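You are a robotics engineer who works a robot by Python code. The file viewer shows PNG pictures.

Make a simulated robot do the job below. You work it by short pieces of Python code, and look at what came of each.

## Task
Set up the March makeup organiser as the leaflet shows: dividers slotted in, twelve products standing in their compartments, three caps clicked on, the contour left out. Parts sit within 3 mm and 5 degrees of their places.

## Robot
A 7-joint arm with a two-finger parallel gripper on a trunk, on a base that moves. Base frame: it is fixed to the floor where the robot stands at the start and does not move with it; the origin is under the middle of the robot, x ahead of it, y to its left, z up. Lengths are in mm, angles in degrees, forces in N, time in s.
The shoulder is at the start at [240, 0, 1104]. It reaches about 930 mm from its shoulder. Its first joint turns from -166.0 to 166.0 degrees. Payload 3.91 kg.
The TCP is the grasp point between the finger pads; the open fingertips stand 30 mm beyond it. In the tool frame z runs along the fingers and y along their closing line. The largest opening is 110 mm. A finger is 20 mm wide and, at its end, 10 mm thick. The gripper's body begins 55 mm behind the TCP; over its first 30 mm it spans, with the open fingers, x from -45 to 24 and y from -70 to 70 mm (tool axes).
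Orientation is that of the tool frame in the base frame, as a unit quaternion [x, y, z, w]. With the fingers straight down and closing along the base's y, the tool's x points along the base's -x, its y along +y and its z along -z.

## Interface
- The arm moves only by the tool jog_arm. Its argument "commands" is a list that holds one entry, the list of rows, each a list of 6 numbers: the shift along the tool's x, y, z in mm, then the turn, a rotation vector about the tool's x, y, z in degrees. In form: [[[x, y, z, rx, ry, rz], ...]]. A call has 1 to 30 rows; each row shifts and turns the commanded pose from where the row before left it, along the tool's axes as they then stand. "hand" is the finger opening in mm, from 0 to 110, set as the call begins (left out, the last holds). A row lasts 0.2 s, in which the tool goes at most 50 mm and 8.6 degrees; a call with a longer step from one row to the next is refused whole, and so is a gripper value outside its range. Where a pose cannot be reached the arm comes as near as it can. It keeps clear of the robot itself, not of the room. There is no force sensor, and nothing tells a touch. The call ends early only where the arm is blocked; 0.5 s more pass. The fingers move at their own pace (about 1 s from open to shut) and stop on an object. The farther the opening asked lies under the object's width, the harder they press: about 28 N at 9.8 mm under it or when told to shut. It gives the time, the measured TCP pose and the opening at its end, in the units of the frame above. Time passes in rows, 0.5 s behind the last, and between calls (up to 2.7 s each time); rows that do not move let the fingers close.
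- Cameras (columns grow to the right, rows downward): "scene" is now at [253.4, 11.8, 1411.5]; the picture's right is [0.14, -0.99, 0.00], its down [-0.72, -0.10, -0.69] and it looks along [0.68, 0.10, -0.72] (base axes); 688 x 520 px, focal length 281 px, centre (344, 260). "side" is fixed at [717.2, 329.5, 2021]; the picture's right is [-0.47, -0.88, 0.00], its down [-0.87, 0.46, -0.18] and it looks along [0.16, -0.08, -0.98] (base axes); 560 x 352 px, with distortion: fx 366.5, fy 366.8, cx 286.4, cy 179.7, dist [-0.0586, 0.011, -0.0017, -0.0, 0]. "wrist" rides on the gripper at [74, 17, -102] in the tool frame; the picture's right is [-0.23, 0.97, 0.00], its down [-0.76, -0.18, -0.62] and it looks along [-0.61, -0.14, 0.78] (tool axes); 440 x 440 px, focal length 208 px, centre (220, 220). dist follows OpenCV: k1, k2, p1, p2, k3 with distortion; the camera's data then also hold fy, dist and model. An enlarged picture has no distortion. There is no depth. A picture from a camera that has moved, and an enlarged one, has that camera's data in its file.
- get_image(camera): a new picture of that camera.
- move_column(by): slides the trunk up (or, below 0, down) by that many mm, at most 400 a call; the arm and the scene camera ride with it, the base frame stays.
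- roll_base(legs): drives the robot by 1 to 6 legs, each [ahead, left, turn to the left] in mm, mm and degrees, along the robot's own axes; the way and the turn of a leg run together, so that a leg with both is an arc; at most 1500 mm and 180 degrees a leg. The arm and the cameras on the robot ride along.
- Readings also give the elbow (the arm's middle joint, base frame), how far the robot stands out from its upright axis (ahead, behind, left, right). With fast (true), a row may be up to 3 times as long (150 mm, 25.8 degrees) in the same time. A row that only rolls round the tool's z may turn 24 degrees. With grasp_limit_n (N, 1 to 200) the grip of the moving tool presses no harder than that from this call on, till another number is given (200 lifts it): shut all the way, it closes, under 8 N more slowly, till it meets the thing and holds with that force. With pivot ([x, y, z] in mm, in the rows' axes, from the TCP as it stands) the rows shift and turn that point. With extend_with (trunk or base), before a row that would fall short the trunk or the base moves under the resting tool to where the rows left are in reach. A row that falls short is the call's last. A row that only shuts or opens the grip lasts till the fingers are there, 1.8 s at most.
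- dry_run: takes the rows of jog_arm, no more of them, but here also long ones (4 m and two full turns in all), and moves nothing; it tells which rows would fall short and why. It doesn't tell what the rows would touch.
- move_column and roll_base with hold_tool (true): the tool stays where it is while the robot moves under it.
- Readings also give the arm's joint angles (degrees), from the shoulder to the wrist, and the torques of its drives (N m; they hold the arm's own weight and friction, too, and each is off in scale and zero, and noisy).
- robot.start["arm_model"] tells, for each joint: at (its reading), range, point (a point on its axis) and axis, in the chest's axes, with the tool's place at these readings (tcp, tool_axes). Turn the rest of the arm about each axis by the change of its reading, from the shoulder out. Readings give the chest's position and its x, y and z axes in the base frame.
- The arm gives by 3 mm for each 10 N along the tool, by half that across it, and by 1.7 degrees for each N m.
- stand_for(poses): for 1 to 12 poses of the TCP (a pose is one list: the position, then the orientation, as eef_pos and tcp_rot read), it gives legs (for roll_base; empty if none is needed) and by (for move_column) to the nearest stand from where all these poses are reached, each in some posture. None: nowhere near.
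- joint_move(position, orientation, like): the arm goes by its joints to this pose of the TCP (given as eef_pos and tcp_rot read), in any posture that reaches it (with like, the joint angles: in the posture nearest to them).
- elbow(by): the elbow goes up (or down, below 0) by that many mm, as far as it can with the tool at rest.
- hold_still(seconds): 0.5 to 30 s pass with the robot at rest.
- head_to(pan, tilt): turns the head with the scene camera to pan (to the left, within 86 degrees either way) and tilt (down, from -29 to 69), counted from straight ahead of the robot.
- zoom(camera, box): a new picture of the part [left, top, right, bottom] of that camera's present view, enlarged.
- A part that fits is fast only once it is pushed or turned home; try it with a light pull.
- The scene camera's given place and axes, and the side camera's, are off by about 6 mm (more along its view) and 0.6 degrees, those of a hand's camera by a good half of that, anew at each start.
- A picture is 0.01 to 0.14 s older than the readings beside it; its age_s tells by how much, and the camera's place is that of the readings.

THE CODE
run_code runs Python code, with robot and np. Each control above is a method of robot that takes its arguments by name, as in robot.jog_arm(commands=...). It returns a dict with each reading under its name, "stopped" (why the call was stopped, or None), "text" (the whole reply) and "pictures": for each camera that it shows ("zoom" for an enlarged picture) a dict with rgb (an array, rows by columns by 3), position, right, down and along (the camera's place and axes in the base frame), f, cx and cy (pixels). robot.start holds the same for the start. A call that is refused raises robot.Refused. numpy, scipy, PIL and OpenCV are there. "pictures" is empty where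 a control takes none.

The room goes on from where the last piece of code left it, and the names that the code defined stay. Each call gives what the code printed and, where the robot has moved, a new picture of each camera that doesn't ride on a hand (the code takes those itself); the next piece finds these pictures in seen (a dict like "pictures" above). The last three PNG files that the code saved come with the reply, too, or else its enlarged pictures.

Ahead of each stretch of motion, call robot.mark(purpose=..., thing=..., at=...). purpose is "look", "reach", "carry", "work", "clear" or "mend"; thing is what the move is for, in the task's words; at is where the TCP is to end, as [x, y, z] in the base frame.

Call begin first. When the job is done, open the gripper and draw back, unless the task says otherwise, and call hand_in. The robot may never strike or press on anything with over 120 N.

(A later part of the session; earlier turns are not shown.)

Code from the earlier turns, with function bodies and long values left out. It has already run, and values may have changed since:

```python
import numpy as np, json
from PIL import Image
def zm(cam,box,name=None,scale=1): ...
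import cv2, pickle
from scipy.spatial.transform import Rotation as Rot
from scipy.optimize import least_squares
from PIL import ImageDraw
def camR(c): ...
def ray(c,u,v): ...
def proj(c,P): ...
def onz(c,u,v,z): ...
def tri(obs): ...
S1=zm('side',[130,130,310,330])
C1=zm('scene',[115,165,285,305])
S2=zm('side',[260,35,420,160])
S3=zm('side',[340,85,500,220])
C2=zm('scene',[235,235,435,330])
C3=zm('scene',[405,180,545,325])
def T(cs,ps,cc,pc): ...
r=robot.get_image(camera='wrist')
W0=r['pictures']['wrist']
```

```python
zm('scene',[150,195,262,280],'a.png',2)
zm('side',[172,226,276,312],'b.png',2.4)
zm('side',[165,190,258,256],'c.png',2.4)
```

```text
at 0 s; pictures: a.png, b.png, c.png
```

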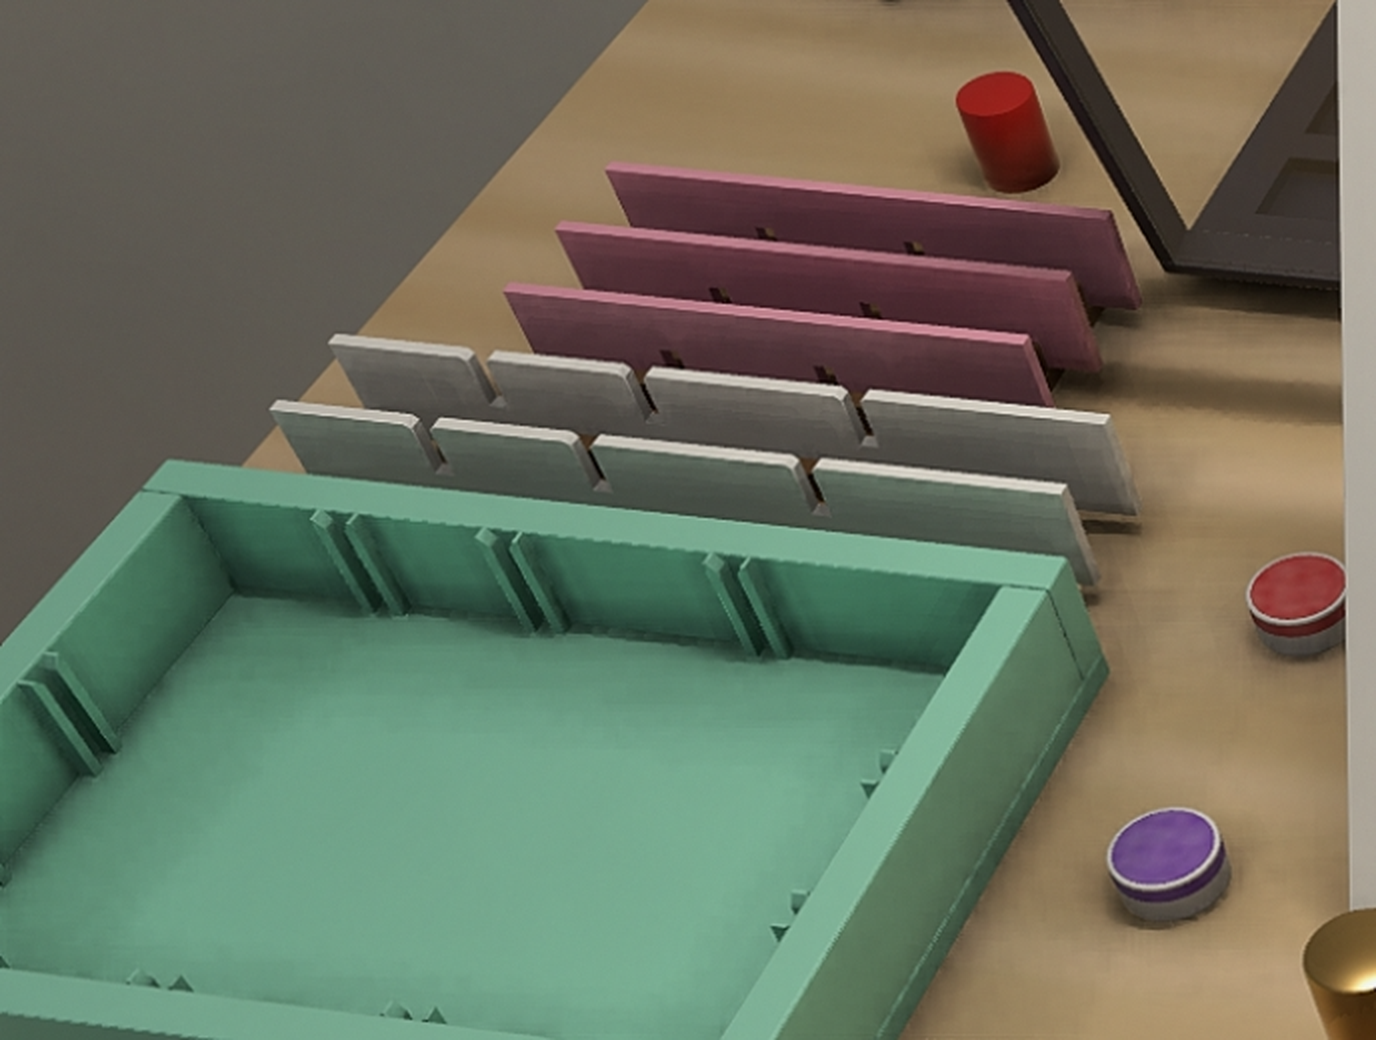

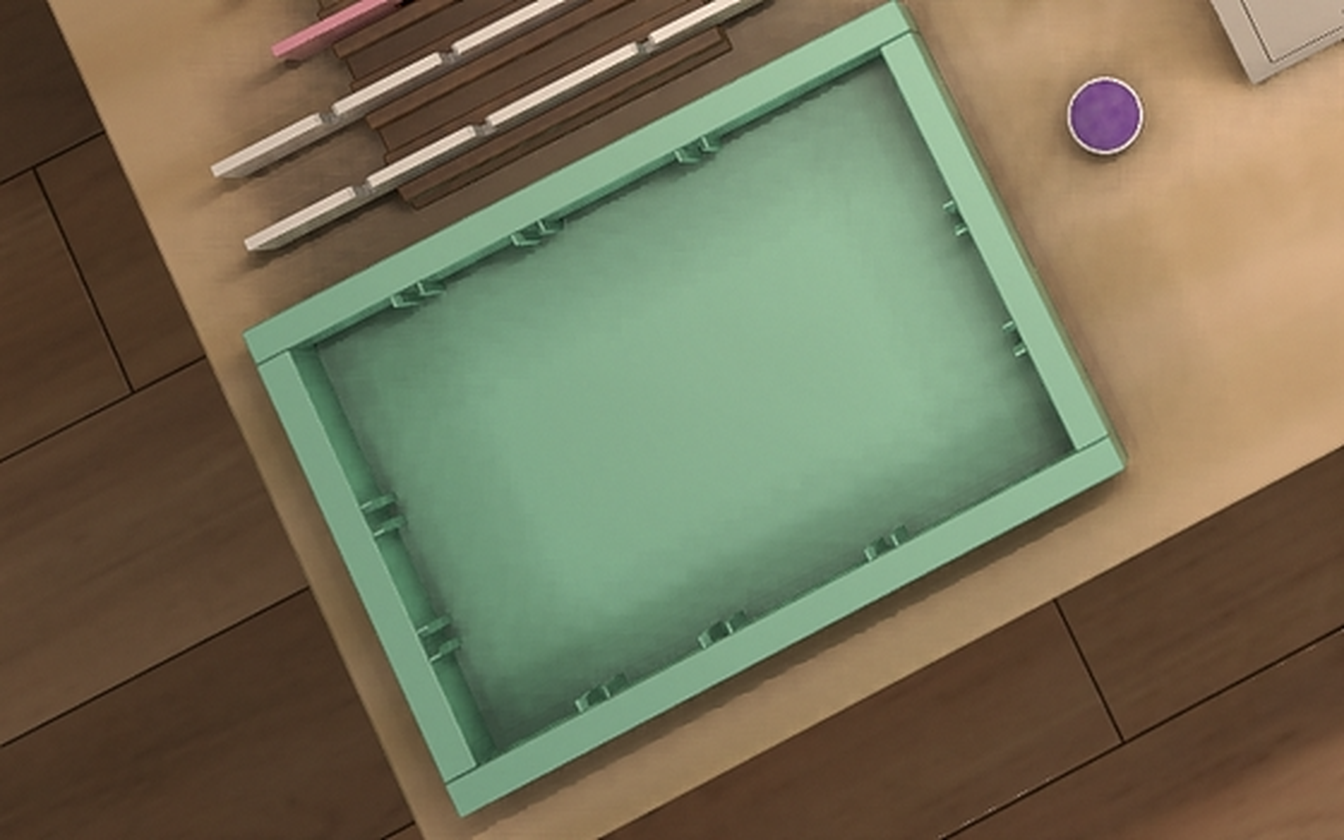

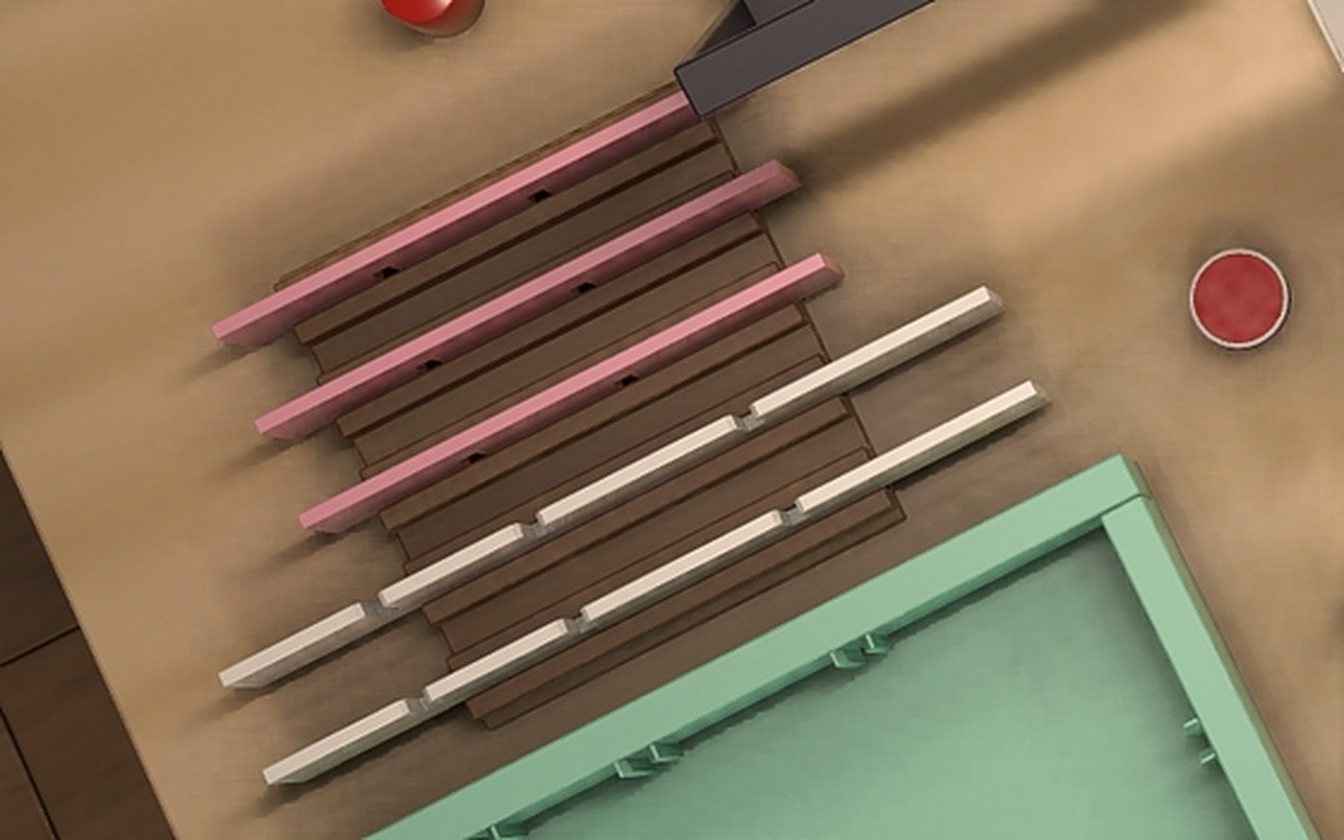

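```python
def rectify(c,origin,ex,ey,w,h,ppm,grid=10,name=None,lab=(0,0)):
    origin=np.array(origin,float);ex=np.array(ex,float);ey=np.array(ey,float)
    W=int(w*ppm);H=int(h*ppm)
    uu,vv=np.meshgrid(np.arange(W)+.5,np.arange(H)+.5)
    P=origin+uu.reshape(-1,1)/ppm*ex+vv.reshape(-1,1)/ppm*ey
    q=proj(c,P)-0.5
    im=cv2.remap(c['rgb'],q[:,0].reshape(H,W).astype('f'),q[:,1].reshape(H,W).astype('f'),cv2.INTER_CUBIC)
    I=Image.fromarray(im)
    if grid:
        d=ImageDraw.Draw(I,'RGBA')
        for a in np.arange(0,w+.1,grid):
            d.line([(a*ppm,0),(a*ppm,H)],fill=(0,255,255,70)); d.text((a*ppm+2,2),'%.0f'%((origin+a*ex)@np.abs(ex)),fill=(255,255,0,255))
        for a in np.arange(0,h+.1,grid):
            d.line([(0,a*ppm),(W,a*ppm)],fill=(0,255,255,70)); d.text((2,a*ppm+2),'%.0f'%((origin+a*ey)@np.abs(ey)),fill=(255,255,0,255))
    if name: I.save(name)
    return I
G=zm('scene',[425,150,640,315])
rectify(G,[495.7,-50,1290],[0,-1,0],[0,0,-1],200,190,6,name='a.png')
Wz=zm('wrist',[250,130,400,280],'b.png',2)
print('lid TL',T(S1,(538,228),C1,(781,108)))
Z=zm('scene',[252,150,436,296])
print('leaf TL',tri([(S1,695/2,176/2),(Z,41,38)]),'TR',tri([(S3,421/2,152/2),(Z,640,83)]),'BR',tri([(S3,419/2,484/2),(Z,577,496)]))
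S4=zm('side',[330,0,560,145]); Z2=zm('scene',[440,150,540,230],'c.png',1.5)
print({a:b for a,b in Z2.items() if a!='rgb'})
```

```text
lid TL (array([937.88, 458.35, 972.77]), [6.31, 6.31])
leaf TL (array([ 899.84,  320.6 , 1064.76]), [3.31, 3.31]) TR (array([ 892.99,  -99.96, 1065.33]), [0.52, 0.52]) BR (array([742.68, -98.02, 803.57]), [0.2, 0.2])
{'position': array([ 253.4,   11.8, 1411.5]), 'right': array([ 0.14, -0.99,  0.  ]), 'down': array([-0.72, -0.1 , -0.69]), 'along': array([ 0.68,  0.1 , -0.72]), 'f': 1829.3, 'cx': -605.0, 'cy': 715.0, 'age_s': 0.064}
at 0 s; pictures: a.png, b.png, c.png
```

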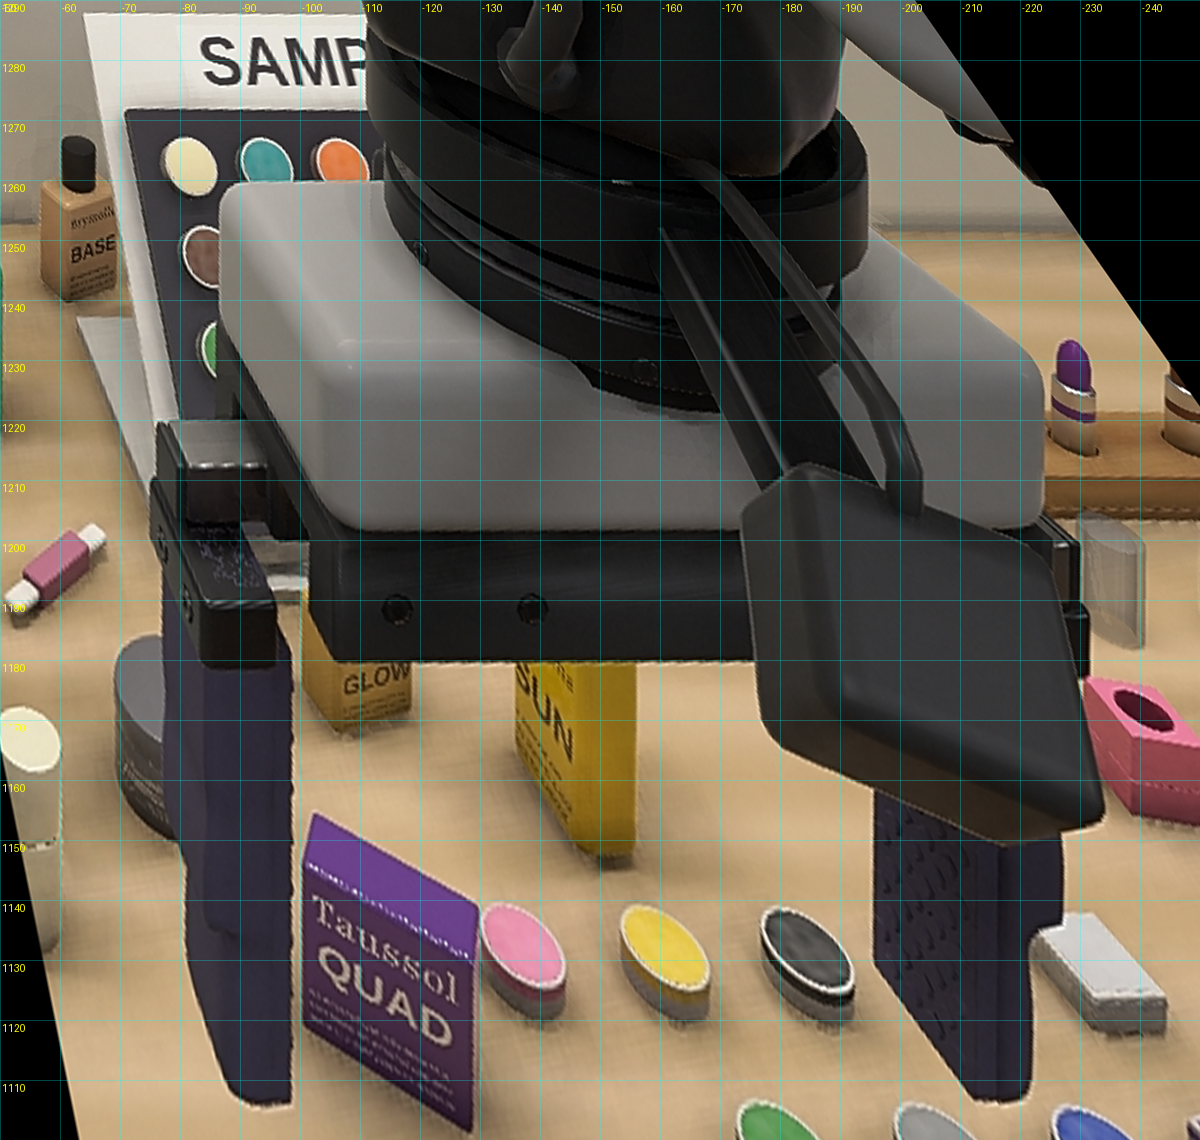

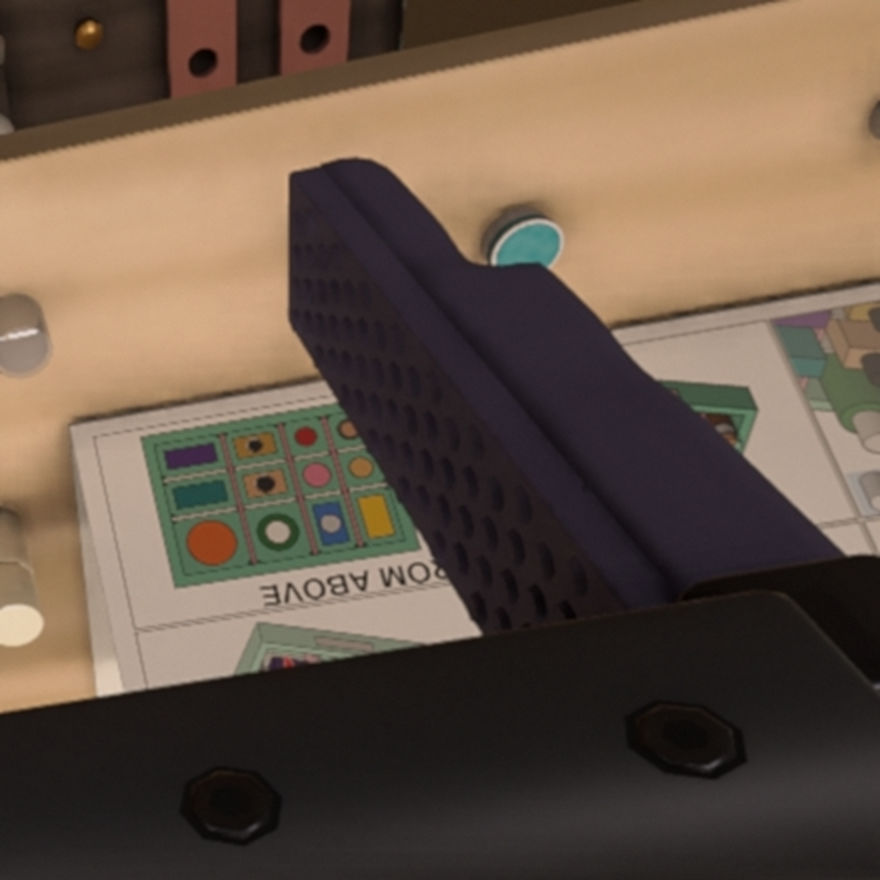

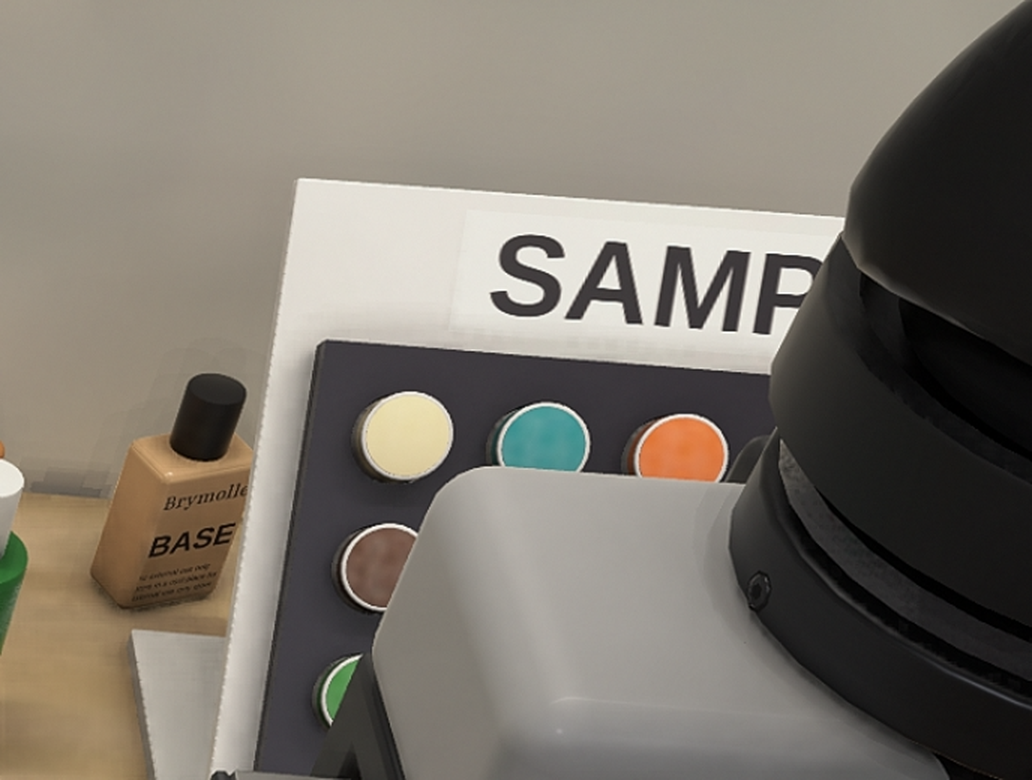

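```python
AM=robot.start['arm_model']
q0=np.array(AM['at']);AX=np.array(AM['axis']);AX/=np.linalg.norm(AX,axis=1)[:,None];PT=np.array(AM['point']);RNG=np.array(AM['range'])
R0=np.array(AM['tool_axes']).T;u_,s_,vt_=np.linalg.svd(R0);R0=u_@vt_;P0=np.array(AM['tcp'])
def fk(q):
    R=np.eye(3);t=np.zeros(3);pts=[];axs=[]
    for i in range(7):
        pts.append(R@PT[i]+t);axs.append(R@AX[i])
        Ri=Rot.from_rotvec(AX[i]*np.radians(q[i]-q0[i])).as_matrix()
        t=R@(PT[i]-Ri@PT[i])+t;R=R@Ri
    return R@P0+t,R@R0,np.array(pts),np.array(axs)
def Ryaw(yaw,tilt=None):
    R=Rot.from_euler('z',yaw,degrees=True).as_matrix()@np.diag([-1.,1,-1])
    if tilt is not None: R=Rot.from_rotvec(np.radians(tilt)).as_matrix()@R
    return R
def ik(p,R,qs,chest,n=60):
    q=np.array(qs,float);p=np.array(p)-chest
    for _ in range(n):
        P,Rc,pts,axs=fk(q)
        e=np.r_[p-P,200*Rot.from_matrix(R@Rc.T).as_rotvec()]
        if np.linalg.norm(e)<1e-3:break
        J=np.array([np.r_[np.cross(axs[i],P-pts[i]),200*axs[i]] for i in range(7)]).T
        e=e*min(1,60/np.linalg.norm(e))
        q+=np.degrees(J.T@np.linalg.solve(J@J.T+25*np.eye(6),e))
    return q,np.linalg.norm(e),fk(q)[2]+chest
print('sample TL',tri([(S4,313/2,258/2),(Z2,298/1.5,180/1.5)]))
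print('sample BL',onz(S4,345/2,556/2,800),'back',onz(S4,237/2,371/2,803),'TR',onz(S4,646/2,100/2,1000))
for n,(c,u,v,z) in dict(blue=(S2,267,449,885),redlip=(S2,407,397,855),orange=(S2,577,301,865),brown=(S2,689,193,860),green=(S2,760,291,905),base=(S2,794,105,883),whitepan=(S2,642,434,809),
   glow=(S3,600,148,865),sun=(S3,736,143,890),quad=(S3,634,340,855),grey=(S3,502,263,840),teal=(S1,346,132,870)).items():
    print(n,onz(c,u/2,v/2,z))
for box,n in (([276,98,330,140],'a.png'),([330,45,400,110],'b.png'),([395,100,470,165],'c.png')):
    zm('side',box,n,2)
```

```text
sample TL (array([1080.78, -246.7 ,  988.35]), [0.13, 0.13])
sample BL [ 924.87 -246.84  800.  ] back [1092.16 -249.5   803.  ] TR [1070.88 -496.11 1000.  ]
blue [1085.44  129.15  885.  ]
redlip [1084.6    33.04  855.  ]
orange [1087.07  -85.38  865.  ]
brown [1118.04 -183.23  860.  ]
green [1029.32 -169.19  905.  ]
base [1130.08 -258.62  883.  ]
whitepan [1008.17  -97.73  809.  ]
glow [ 877.57 -295.31  865.  ]
sun [ 836.27 -360.35  890.  ]
quad [ 757.77 -251.12  855.  ]
grey [ 843.5  -209.56  840.  ]
teal [1128.76  584.24  870.  ]
at 0 s; pictures: a.png, b.png, c.png
```

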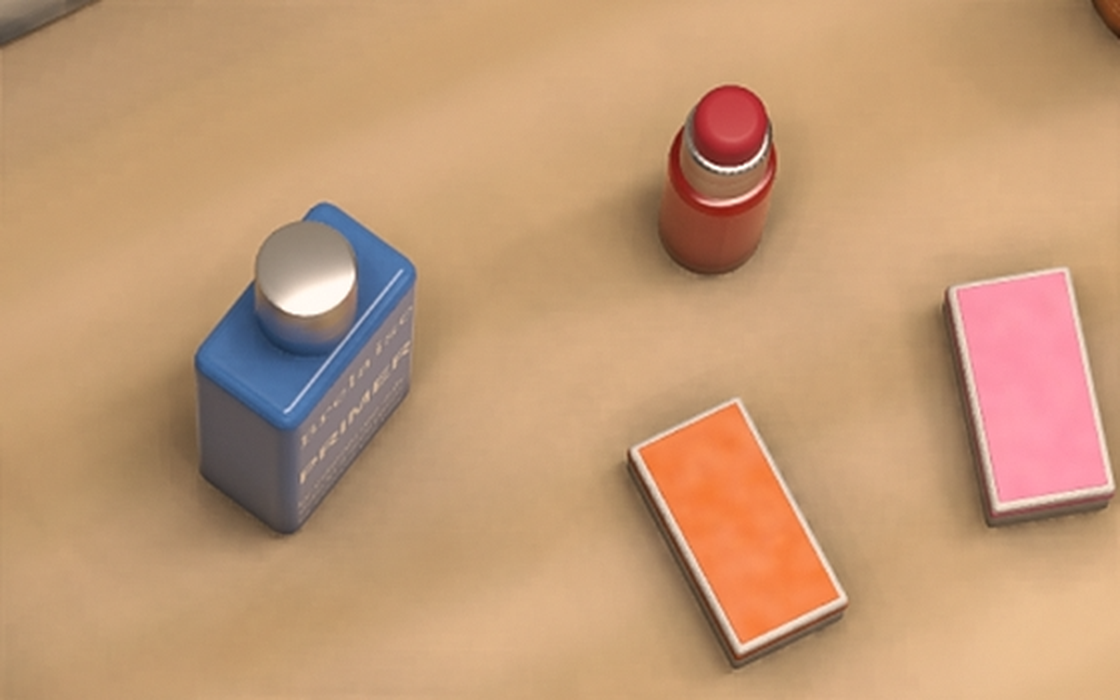

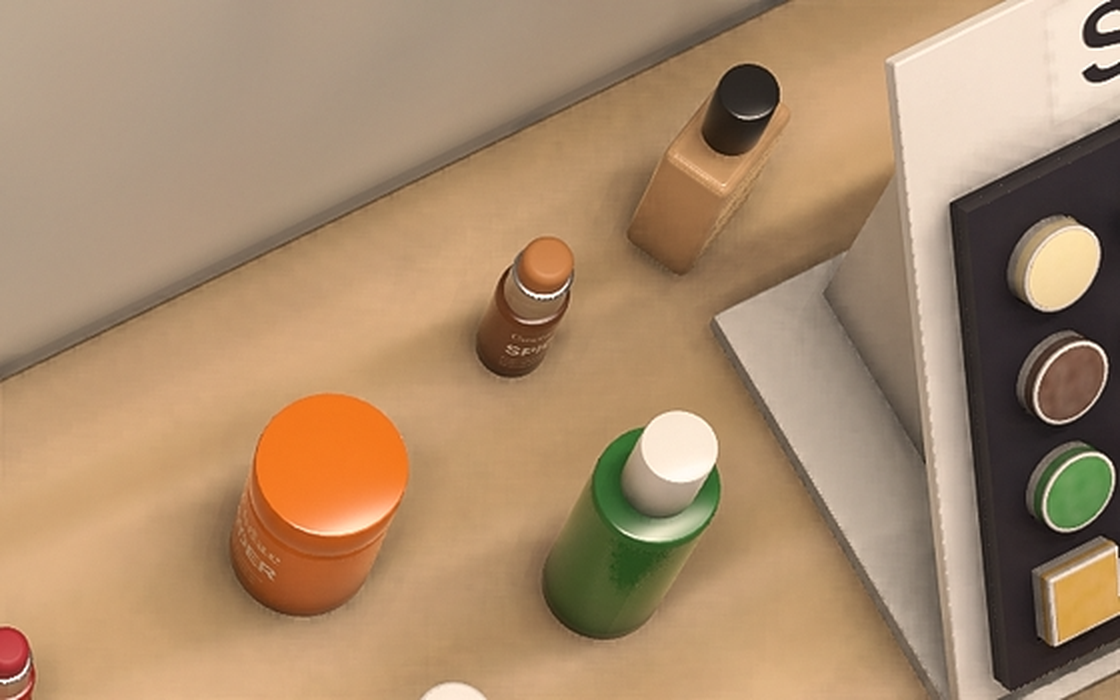

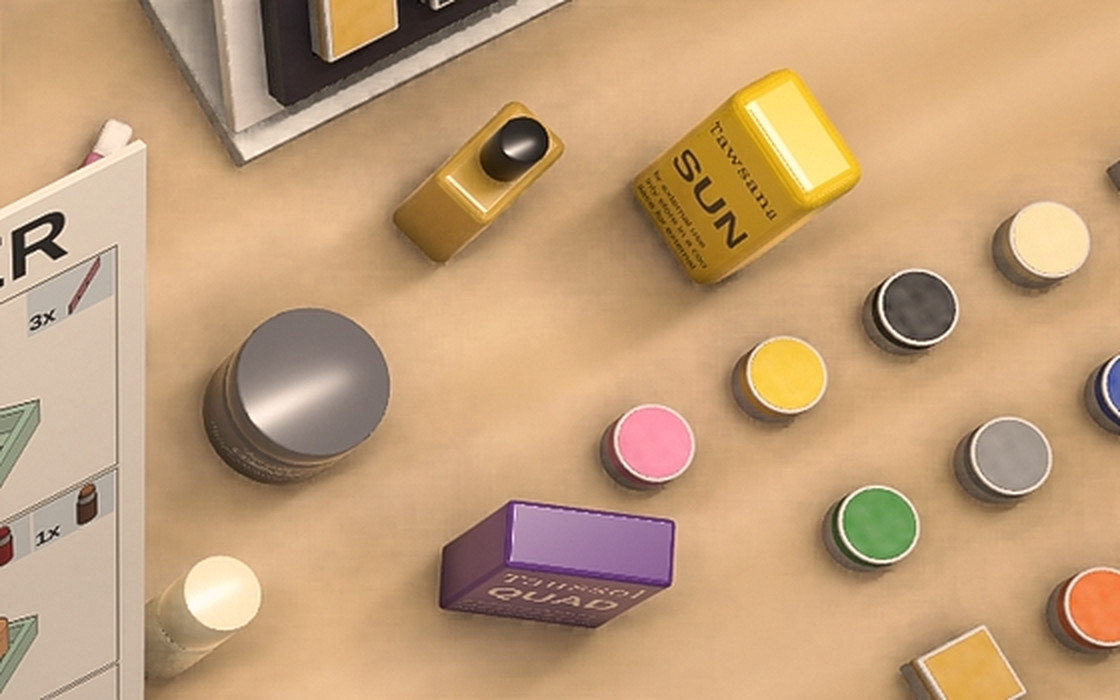

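```python
LOG=[]
def pose_of(r): return np.array(r['eef_pos'],float),Rot.from_quat(r['tcp_rot']).as_matrix()
def yaw_of(R): return np.degrees(np.arctan2(-R[0,1],R[1,1]))
def tilt_of(R): return np.degrees(np.array([R[1,2],-R[0,2]]))
def show(r):
    p,R=pose_of(r)
    print('t',r['time'],'p',p,'yaw %.2f'%yaw_of(R),'tilt',tilt_of(R),'w',r['gripper_width'],'stopped',r['stopped'])
    print('   q',r['joint angles'],'elbow',r['elbow'],'base',r['robot x, y, heading'],'chest',r['chest position'],'tq',r['joint torques'])
C_start={k:v for k,v in robot.start['pictures'].items()}
Tz0=zm('scene',[122,195,250,300]); Sz0=zm('side',[170,192,278,314]); Sz1=zm('side',[172,226,276,312]); Sz2=zm('side',[165,190,258,256])
robot.mark(purpose='reach',thing='long divider',at=[855,535,850])
r=robot.move_column(by=55); show(r)
r=robot.roll_base(legs=[[190,340,0]]); show(r); print(r['text'])
last=r
```

```text
t 1.3 p [ 505.4 -151.2 1195.4] yaw -0.00 tilt [ 0.   -0.11] w 109.8 stopped None
   q [94.4, 101.8, -52.8, 125.9, -56.6, 111.0, -138.0] elbow [243.0, -348.0, 1251.3] base [-1.1, -2.1, 0.0] chest [140.2, 1.0, 1157.7] tq [-0.84, 13.33, 5.98, -4.53, 0.17, 0.09, -0.08]
t 4.7 p [ 700.   176.2 1196.7] yaw -0.00 tilt [ 0.   -0.11] w 109.8 stopped None
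   q [94.4, 101.9, -52.7, 125.9, -56.5, 111.1, -138.0] elbow [436.4, -22.5, 1252.5] base [195.5, 324.4, 0.2] chest [333.5, 327.4, 1158.7] tq [-0.31, 12.45, 6.1, -5.09, 0.04, -0.05, -0.02]
time: 4.7
eef_pos: [700.0, 176.2, 1196.7]
tcp_rot: [0.0, 1.0, 0.0, 0.001]
gripper_width: 109.8
joint angles: [94.4, 101.9, -52.7, 125.9, -56.5, 111.1, -138.0]
joint torques: [-0.31, 12.45, 6.1, -5.09, 0.04, -0.05, -0.02]
elbow: [436.4, -22.5, 1252.5]
trunk travel left (down, up): [-674.0, 9.0]
robot x, y, heading: [195.5, 324.4, 0.2]
stands out: [557.0, 340.0, 340.0, 423.0]
chest position: [333.5, 327.4, 1158.7]
chest axes: [[1.0, 0.0001, 0.0], [-0.0001, 1.0, -0.0001], [0.0, 0.0001, 1.0]]
head pan, tilt: [8.1, 46.4]
at 5 s; pictures: scene, side, 033_zoom.png, 034_zoom.png, 035_zoom.png
```

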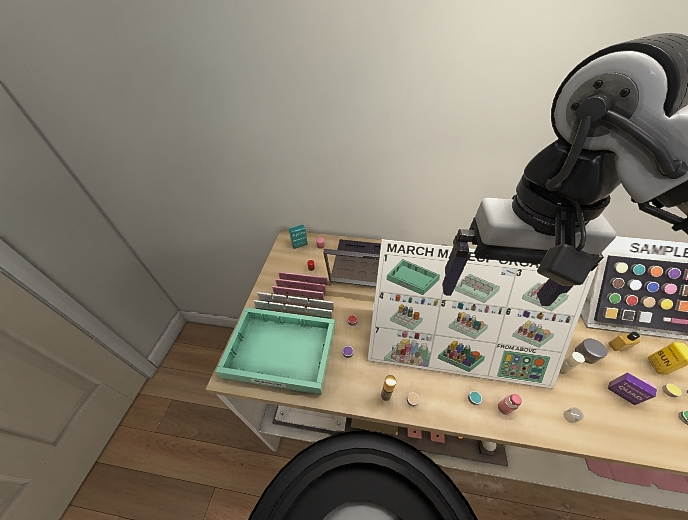

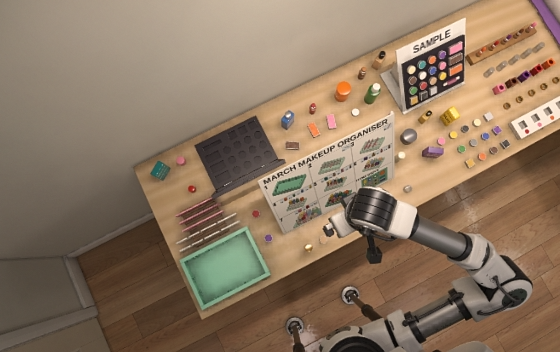

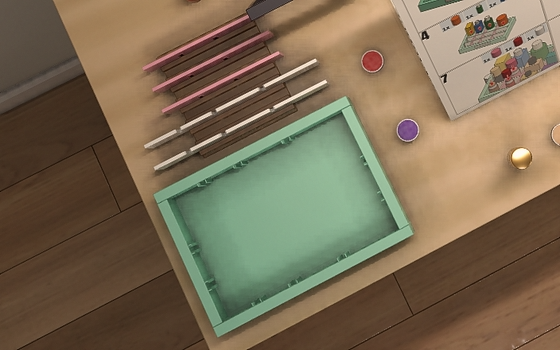

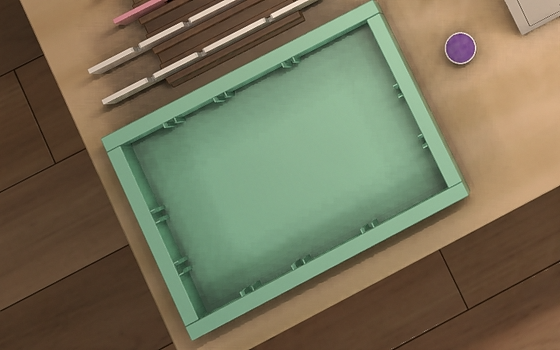

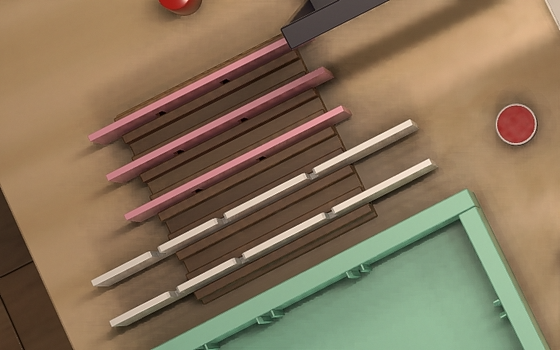

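```python
Tz1=zm('scene',[208,303,342,400],'a.png',2)
Rz1=zm('scene',[236,250,350,336],'b.png',2)
Bz1=zm('scene',[272,212,386,298],'c.png',2)
w=robot.get_image(camera='wrist'); W1=w['pictures']['wrist']
for W,r in ((W0,robot.start),(W1,last)):
    p,R=pose_of(r); print(R.T@(W['position']-p), (R.T@camR(W)).T.round(4).tolist())
print({a:b for a,b in Tz1.items() if a!='rgb'})
```

```text
[  75.2    18.4  -101.35] [[-0.2272, 0.9738, 0.0009], [-0.763, -0.1775, -0.6216], [-0.6052, -0.1419, 0.7833]]
[  74.1    16.9  -102.05] [[-0.2267, 0.974, -0.0], [-0.7622, -0.1774, -0.6226], [-0.6064, -0.1411, 0.7825]]
{'position': array([ 447.7,  337.8, 1466.5]), 'right': array([ 0.14, -0.99,  0.  ]), 'down': array([-0.72, -0.1 , -0.69]), 'along': array([ 0.68,  0.1 , -0.72]), 'f': 1444.9, 'cx': 698.3, 'cy': -209.8, 'age_s': 0.083}
at 5 s; pictures: a.png, b.png, c.png
```

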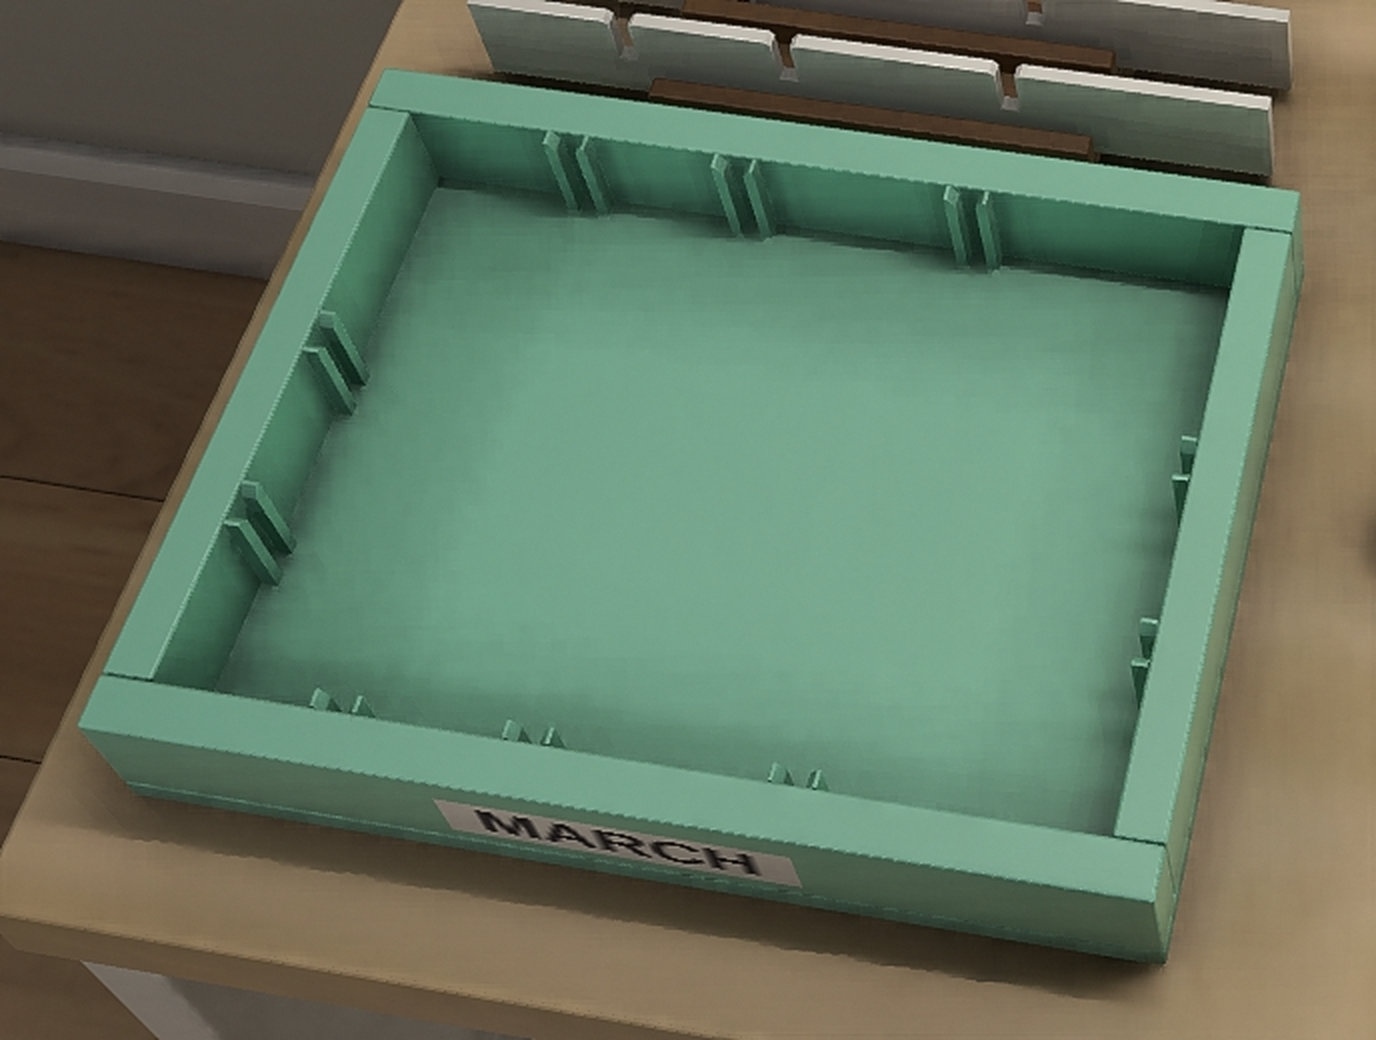

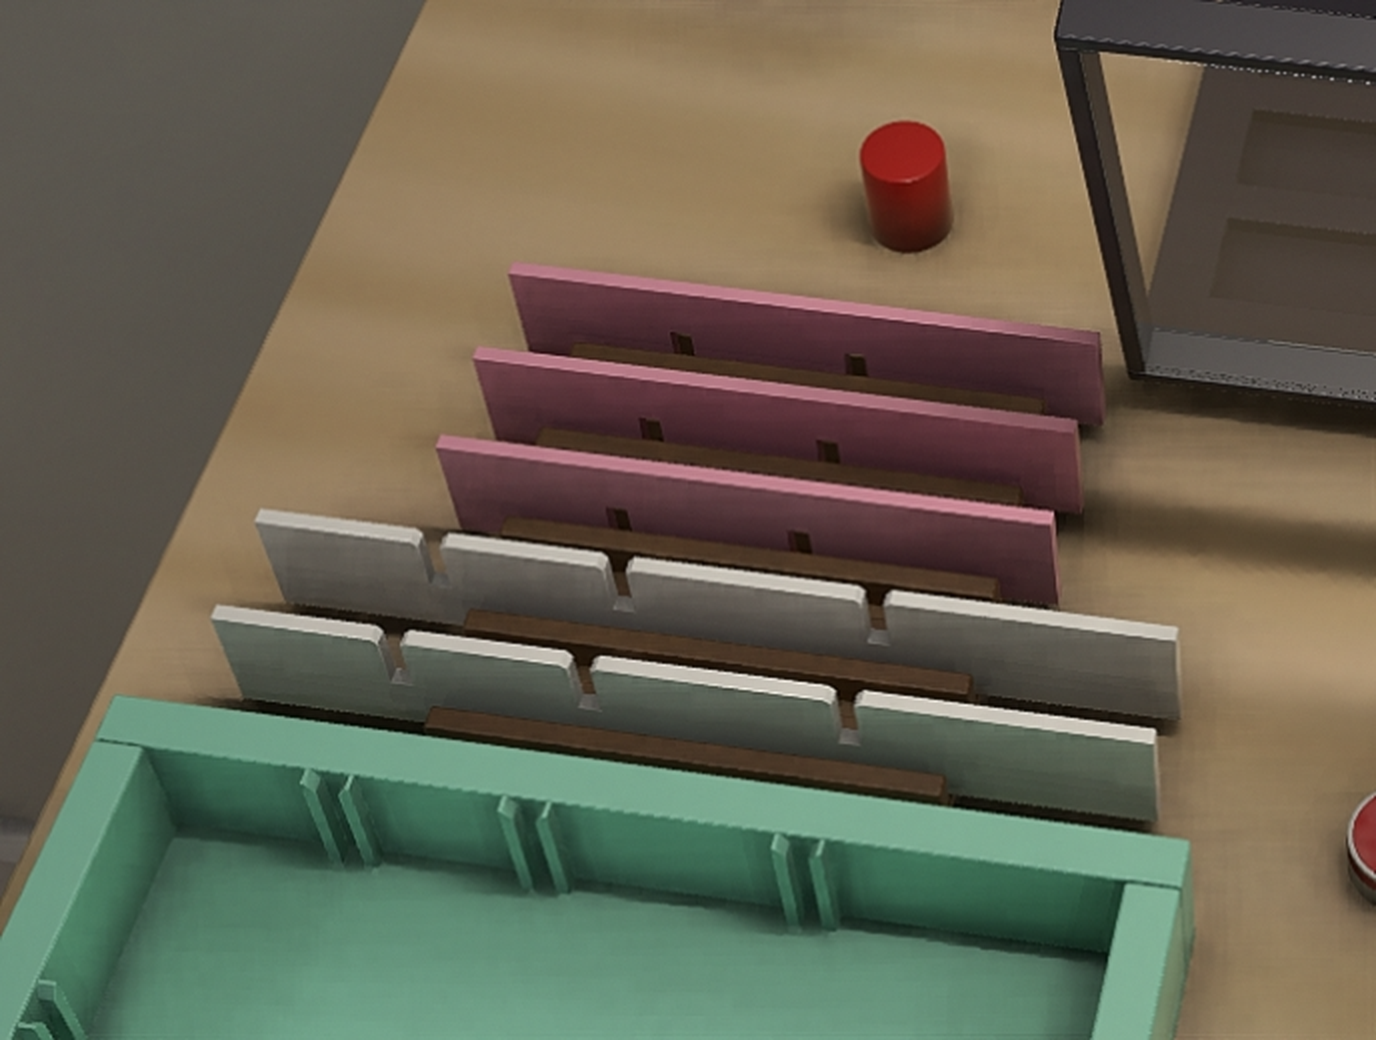

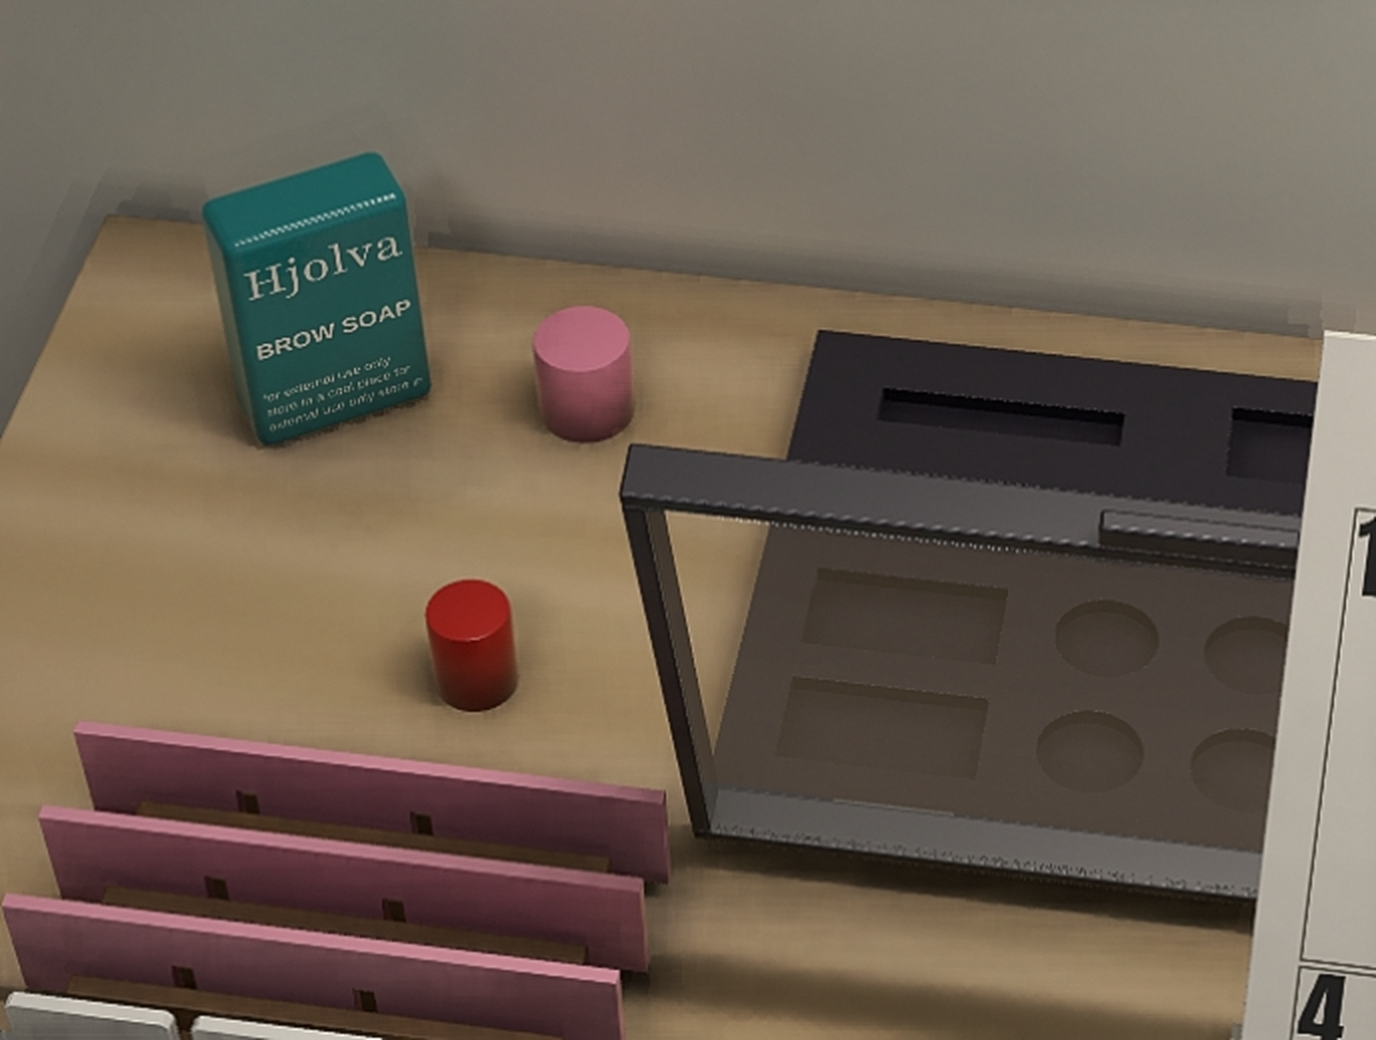

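```python
print(W0['position'],W1['position'],W1['position']-W0['position'])
print(np.array([W0[k] for k in('right','down','along')]).round(4).tolist(),np.array([W1[k] for k in('right','down','along')]).round(4).tolist())
print(np.array([Tz1[k] for k in('right','down','along')]).round(4).tolist(),np.array([C1[k] for k in('right','down','along')]).round(4).tolist())
for c in (C1,C2,C3,Z,Z2,G,Tz0,Tz1,Rz1,Bz1): c['cam']='scene'
for c in (S1,S2,S3,S4,Sz0,Sz1,Sz2): c['cam']='side'
W0['cam']='wrist';W1['cam']='wrist'
def zm(cam,box,name=None,scale=1):
    r=robot.zoom(camera=cam,box=box); z=r['pictures']['zoom']; z['cam']=cam
    if name:
        im=Image.fromarray(z['rgb'])
        if scale!=1: im=im.resize((int(im.width*scale),int(im.height*scale)),Image.LANCZOS)
        im.save(name)
    return z
CAL={k:np.zeros(6) for k in('scene','side','wrist')}
def cc(c,cal=None):
    e=(CAL if cal is None else cal)[c['cam']]; R=camR(c); d=dict(c)
    d['position']=np.array(c['position'])+R@e[:3]; R2=R@Rot.from_rotvec(np.radians(e[3:])).as_matrix()
    d['right'],d['down'],d['along']=R2.T; return d
OBS={
 'oBL':[(Tz1,384,70,2),(Sz1,244,333,2.4),(C1,374,452,1.8),(Rz1,116,697,2)],
 'oBR':[(Tz1,1299,191,2),(Sz1,894,1,2.4),(C1,866,505,1.8),(Rz1,1189,842,2),(Sz2,1121,453,2.4)],
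 'oFR':[(Tz1,1153,903,2),(Sz1,1125,467,2.4),(C1,686,806,1.8)],
 'oFL':[(Tz1,79,724,2),(Sz1,462,815,2.4),(C1,124,732,1.8)],
 'iBL':[(Tz1,410,113,2),(Sz1,290,349,2.4),(C1,385,472,1.8)],
 'iBR':[(Tz1,1243,229,2),(Sz1,880,48,2.4),(C1,826,519,1.8)],
 'iFR':[(Tz1,1114,834,2),(Sz1,1076,448,2.4),(C1,672,778,1.8)],
 'iFL':[(Tz1,153,680,2),(Sz1,476,767,2.4),(C1,172,714,1.8)],
 'bFR':[(Tz1,1165,962,2),(C1,718,863,1.8)],
 'w1L':[(Rz1,214,611,2),(Sz2,266,779,2.4),(C1,432,423,1.8)],
 'w1R':[(Rz1,1154,736,2),(Sz2,1034,387,2.4),(C1,866,467,1.8)],
 'w2L':[(Rz1,258,515,2),(Sz2,222,682,2.4),(C1,465,386,1.8)],
 'w2R':[(Rz1,1176,633,2),(Sz2,987,293,2.4),(C1,889,429,1.8)],
 'p1L':[(Rz1,438,441,2),(Sz2,302,523,2.4),(C1,560,358,1.8)],
 'p1R':[(Rz1,1053,517,2),(Sz2,824,259,2.4),(C1,846,386,1.8)],
 'p2L':[(Rz1,475,353,2),(Sz2,258,429,2.4),(C1,588,325,1.8)],
 'p2R':[(Rz1,1077,426,2),(Sz2,778,167,2.4),(C1,868,350,1.8)],
 'p3L':[(Rz1,511,269,2),(Sz2,214,333,2.4),(C1,616,293,1.8)],
 'redcap':[(Bz1,469,609,2),(S1,466,203,2),(C1,827,251,1.8)],
 'pinkcap':[(Bz1,581,338,2),(S1,428,105,2),(C1,918,144,1.8)],
 'lid':[(Bz1,621,500,2),(Sz2,701,118,2.4),(C1,781,110,1.8)],
 'leafTL':[(Bz1,1324,334,2),(S1,695,176,2),(Z,41,38,1)],
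 'leafTR':[(S3,421,152,2),(Z,640,83,1)],
 'leafBR':[(S3,419,484,2),(Z,577,496,1)],
 'green':[(S3,329,14,2),(C3,364,125,1.8)],
 'cream':[(S3,457,364,2),(C3,312,526,1.8)],
 'pinkpan':[(S3,665,292,2),(C3,704,690,1.8)],
 'sampleTL':[(S4,313,258,2),(Z2,298,180,1.5)],
 'tableBL':[(S1,263,129,2),(C1,716,111,1.8),(Bz1,110,216,2)],
}
def tri_c(o,cal=None): return tri([(cc(c,cal),u/s,v/s) for c,u,v,s in o])
def res(x):
    cal={'scene':x[:6],'side':x[6:12],'wrist':np.zeros(6)}; out=[x[:3]/4,x[3:6]/.4,x[6:9]/4,x[9:12]/.4]
    for k,o in OBS.items():
        P,_=tri_c(o,cal)
        for c,u,v,s in o: out.append((proj(cc(c,cal),P)[0]-[u/s,v/s])/.8)
    return np.concatenate(out)
s=least_squares(res,np.zeros(12),loss='soft_l1'); CAL['scene']=s.x[:6];CAL['side']=s.x[6:];print(CAL,s.cost)
PTS={}
for k,o in OBS.items(): PTS[k],e=tri_c(o); print(k,PTS[k],e)
```

```text
[ 430.3 -132.8 1242.9] [ 625.7  193.1 1298.6] [195.4 325.9  55.7]
[[0.2272, 0.9739, -0.0004], [0.7617, -0.1775, 0.6231], [0.6067, -0.1419, -0.7821]] [[0.2267, 0.974, 0.0004], [0.7609, -0.1775, 0.6241], [0.608, -0.1411, -0.7813]]
[[0.1402, -0.9901, 0.0001], [-0.7171, -0.1017, -0.6895], [0.6827, 0.0966, -0.7243]] [[0.1402, -0.9901, 0.0], [-0.7171, -0.1015, -0.6895], [0.6827, 0.0967, -0.7243]]
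{'scene': array([ 1.88, -1.9 ,  1.81, -0.27, -0.03,  0.15]), 'side': array([ 0.02,  4.13, -0.53, -0.06,  0.11,  0.12]), 'wrist': array([0., 0., 0., 0., 0., 0.])} 21.076668693656337
oBL [828.79 653.29 839.8 ] [0.31, 0.45, 0.39, 0.31]
oBR [825.42 414.55 839.86] [0.23, 0.36, 0.06, 0.32, 0.37]
oFR [654.61 417.23 837.68] [0.32, 0.19, 0.16]
oFL [658.49 655.96 839.15] [0.08, 0.34, 0.27]
iBL [817.57 642.19 838.88] [0.3, 0.13, 0.24]
iBR [812.79 426.5  841.5 ] [0.5, 0.88, 0.83]
iFR [667.24 428.6  837.74] [0.17, 0.36, 0.38]
iFL [670.3  645.1  837.88] [0.2, 0.65, 0.48]
bFR [654.72 417.23 800.77] [0.07, 0.07]
w1L [854.33 640.96 837.73] [0.47, 0.08, 0.4]
w1R [851.22 426.24 838.18] [0.27, 0.16, 0.42]
w2L [881.4  640.33 837.94] [0.27, 0.26, 0.12]
w2R [878.24 426.04 838.27] [0.1, 0.15, 0.24]
p1L [907.79 605.85 837.99] [0.19, 0.07, 0.16]
p1R [905.82 459.04 838.18] [0.29, 0.25, 0.37]
p2L [934.64 605.57 837.82] [0.33, 0.09, 0.26]
p2R [932.32 458.65 839.05] [0.21, 0.32, 0.37]
p3L [962.16 605.27 837.14] [0.27, 0.07, 0.22]
redcap [1020.69  520.54  829.88] [0.24, 0.11, 0.16]
pinkcap [1124.78  511.78  830.21] [0.5, 0.21, 0.41]
lid [925.04 454.78 975.44] [0.51, 0.25, 0.36]
leafTL [ 896.    319.05 1063.9 ] [0.13, 0.64, 0.51]
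leafTR [ 886.79  -99.94 1065.52] [0.33, 0.33]
leafBR [736.2  -96.89 807.94] [1.48, 1.48]
green [1022.55 -167.34  905.9 ] [0.13, 0.13]
cream [ 790.23 -136.66  866.08] [0.14, 0.14]
pinkpan [ 770.62 -307.23  812.23] [0.51, 0.51]
sampleTL [1074.25 -246.72  987.43] [0.13, 0.13]
tableBL [1188.79  671.23  800.83] [0.97, 1.64, 0.72]
at 5 s; pictures: none, as the robot has not moved
```

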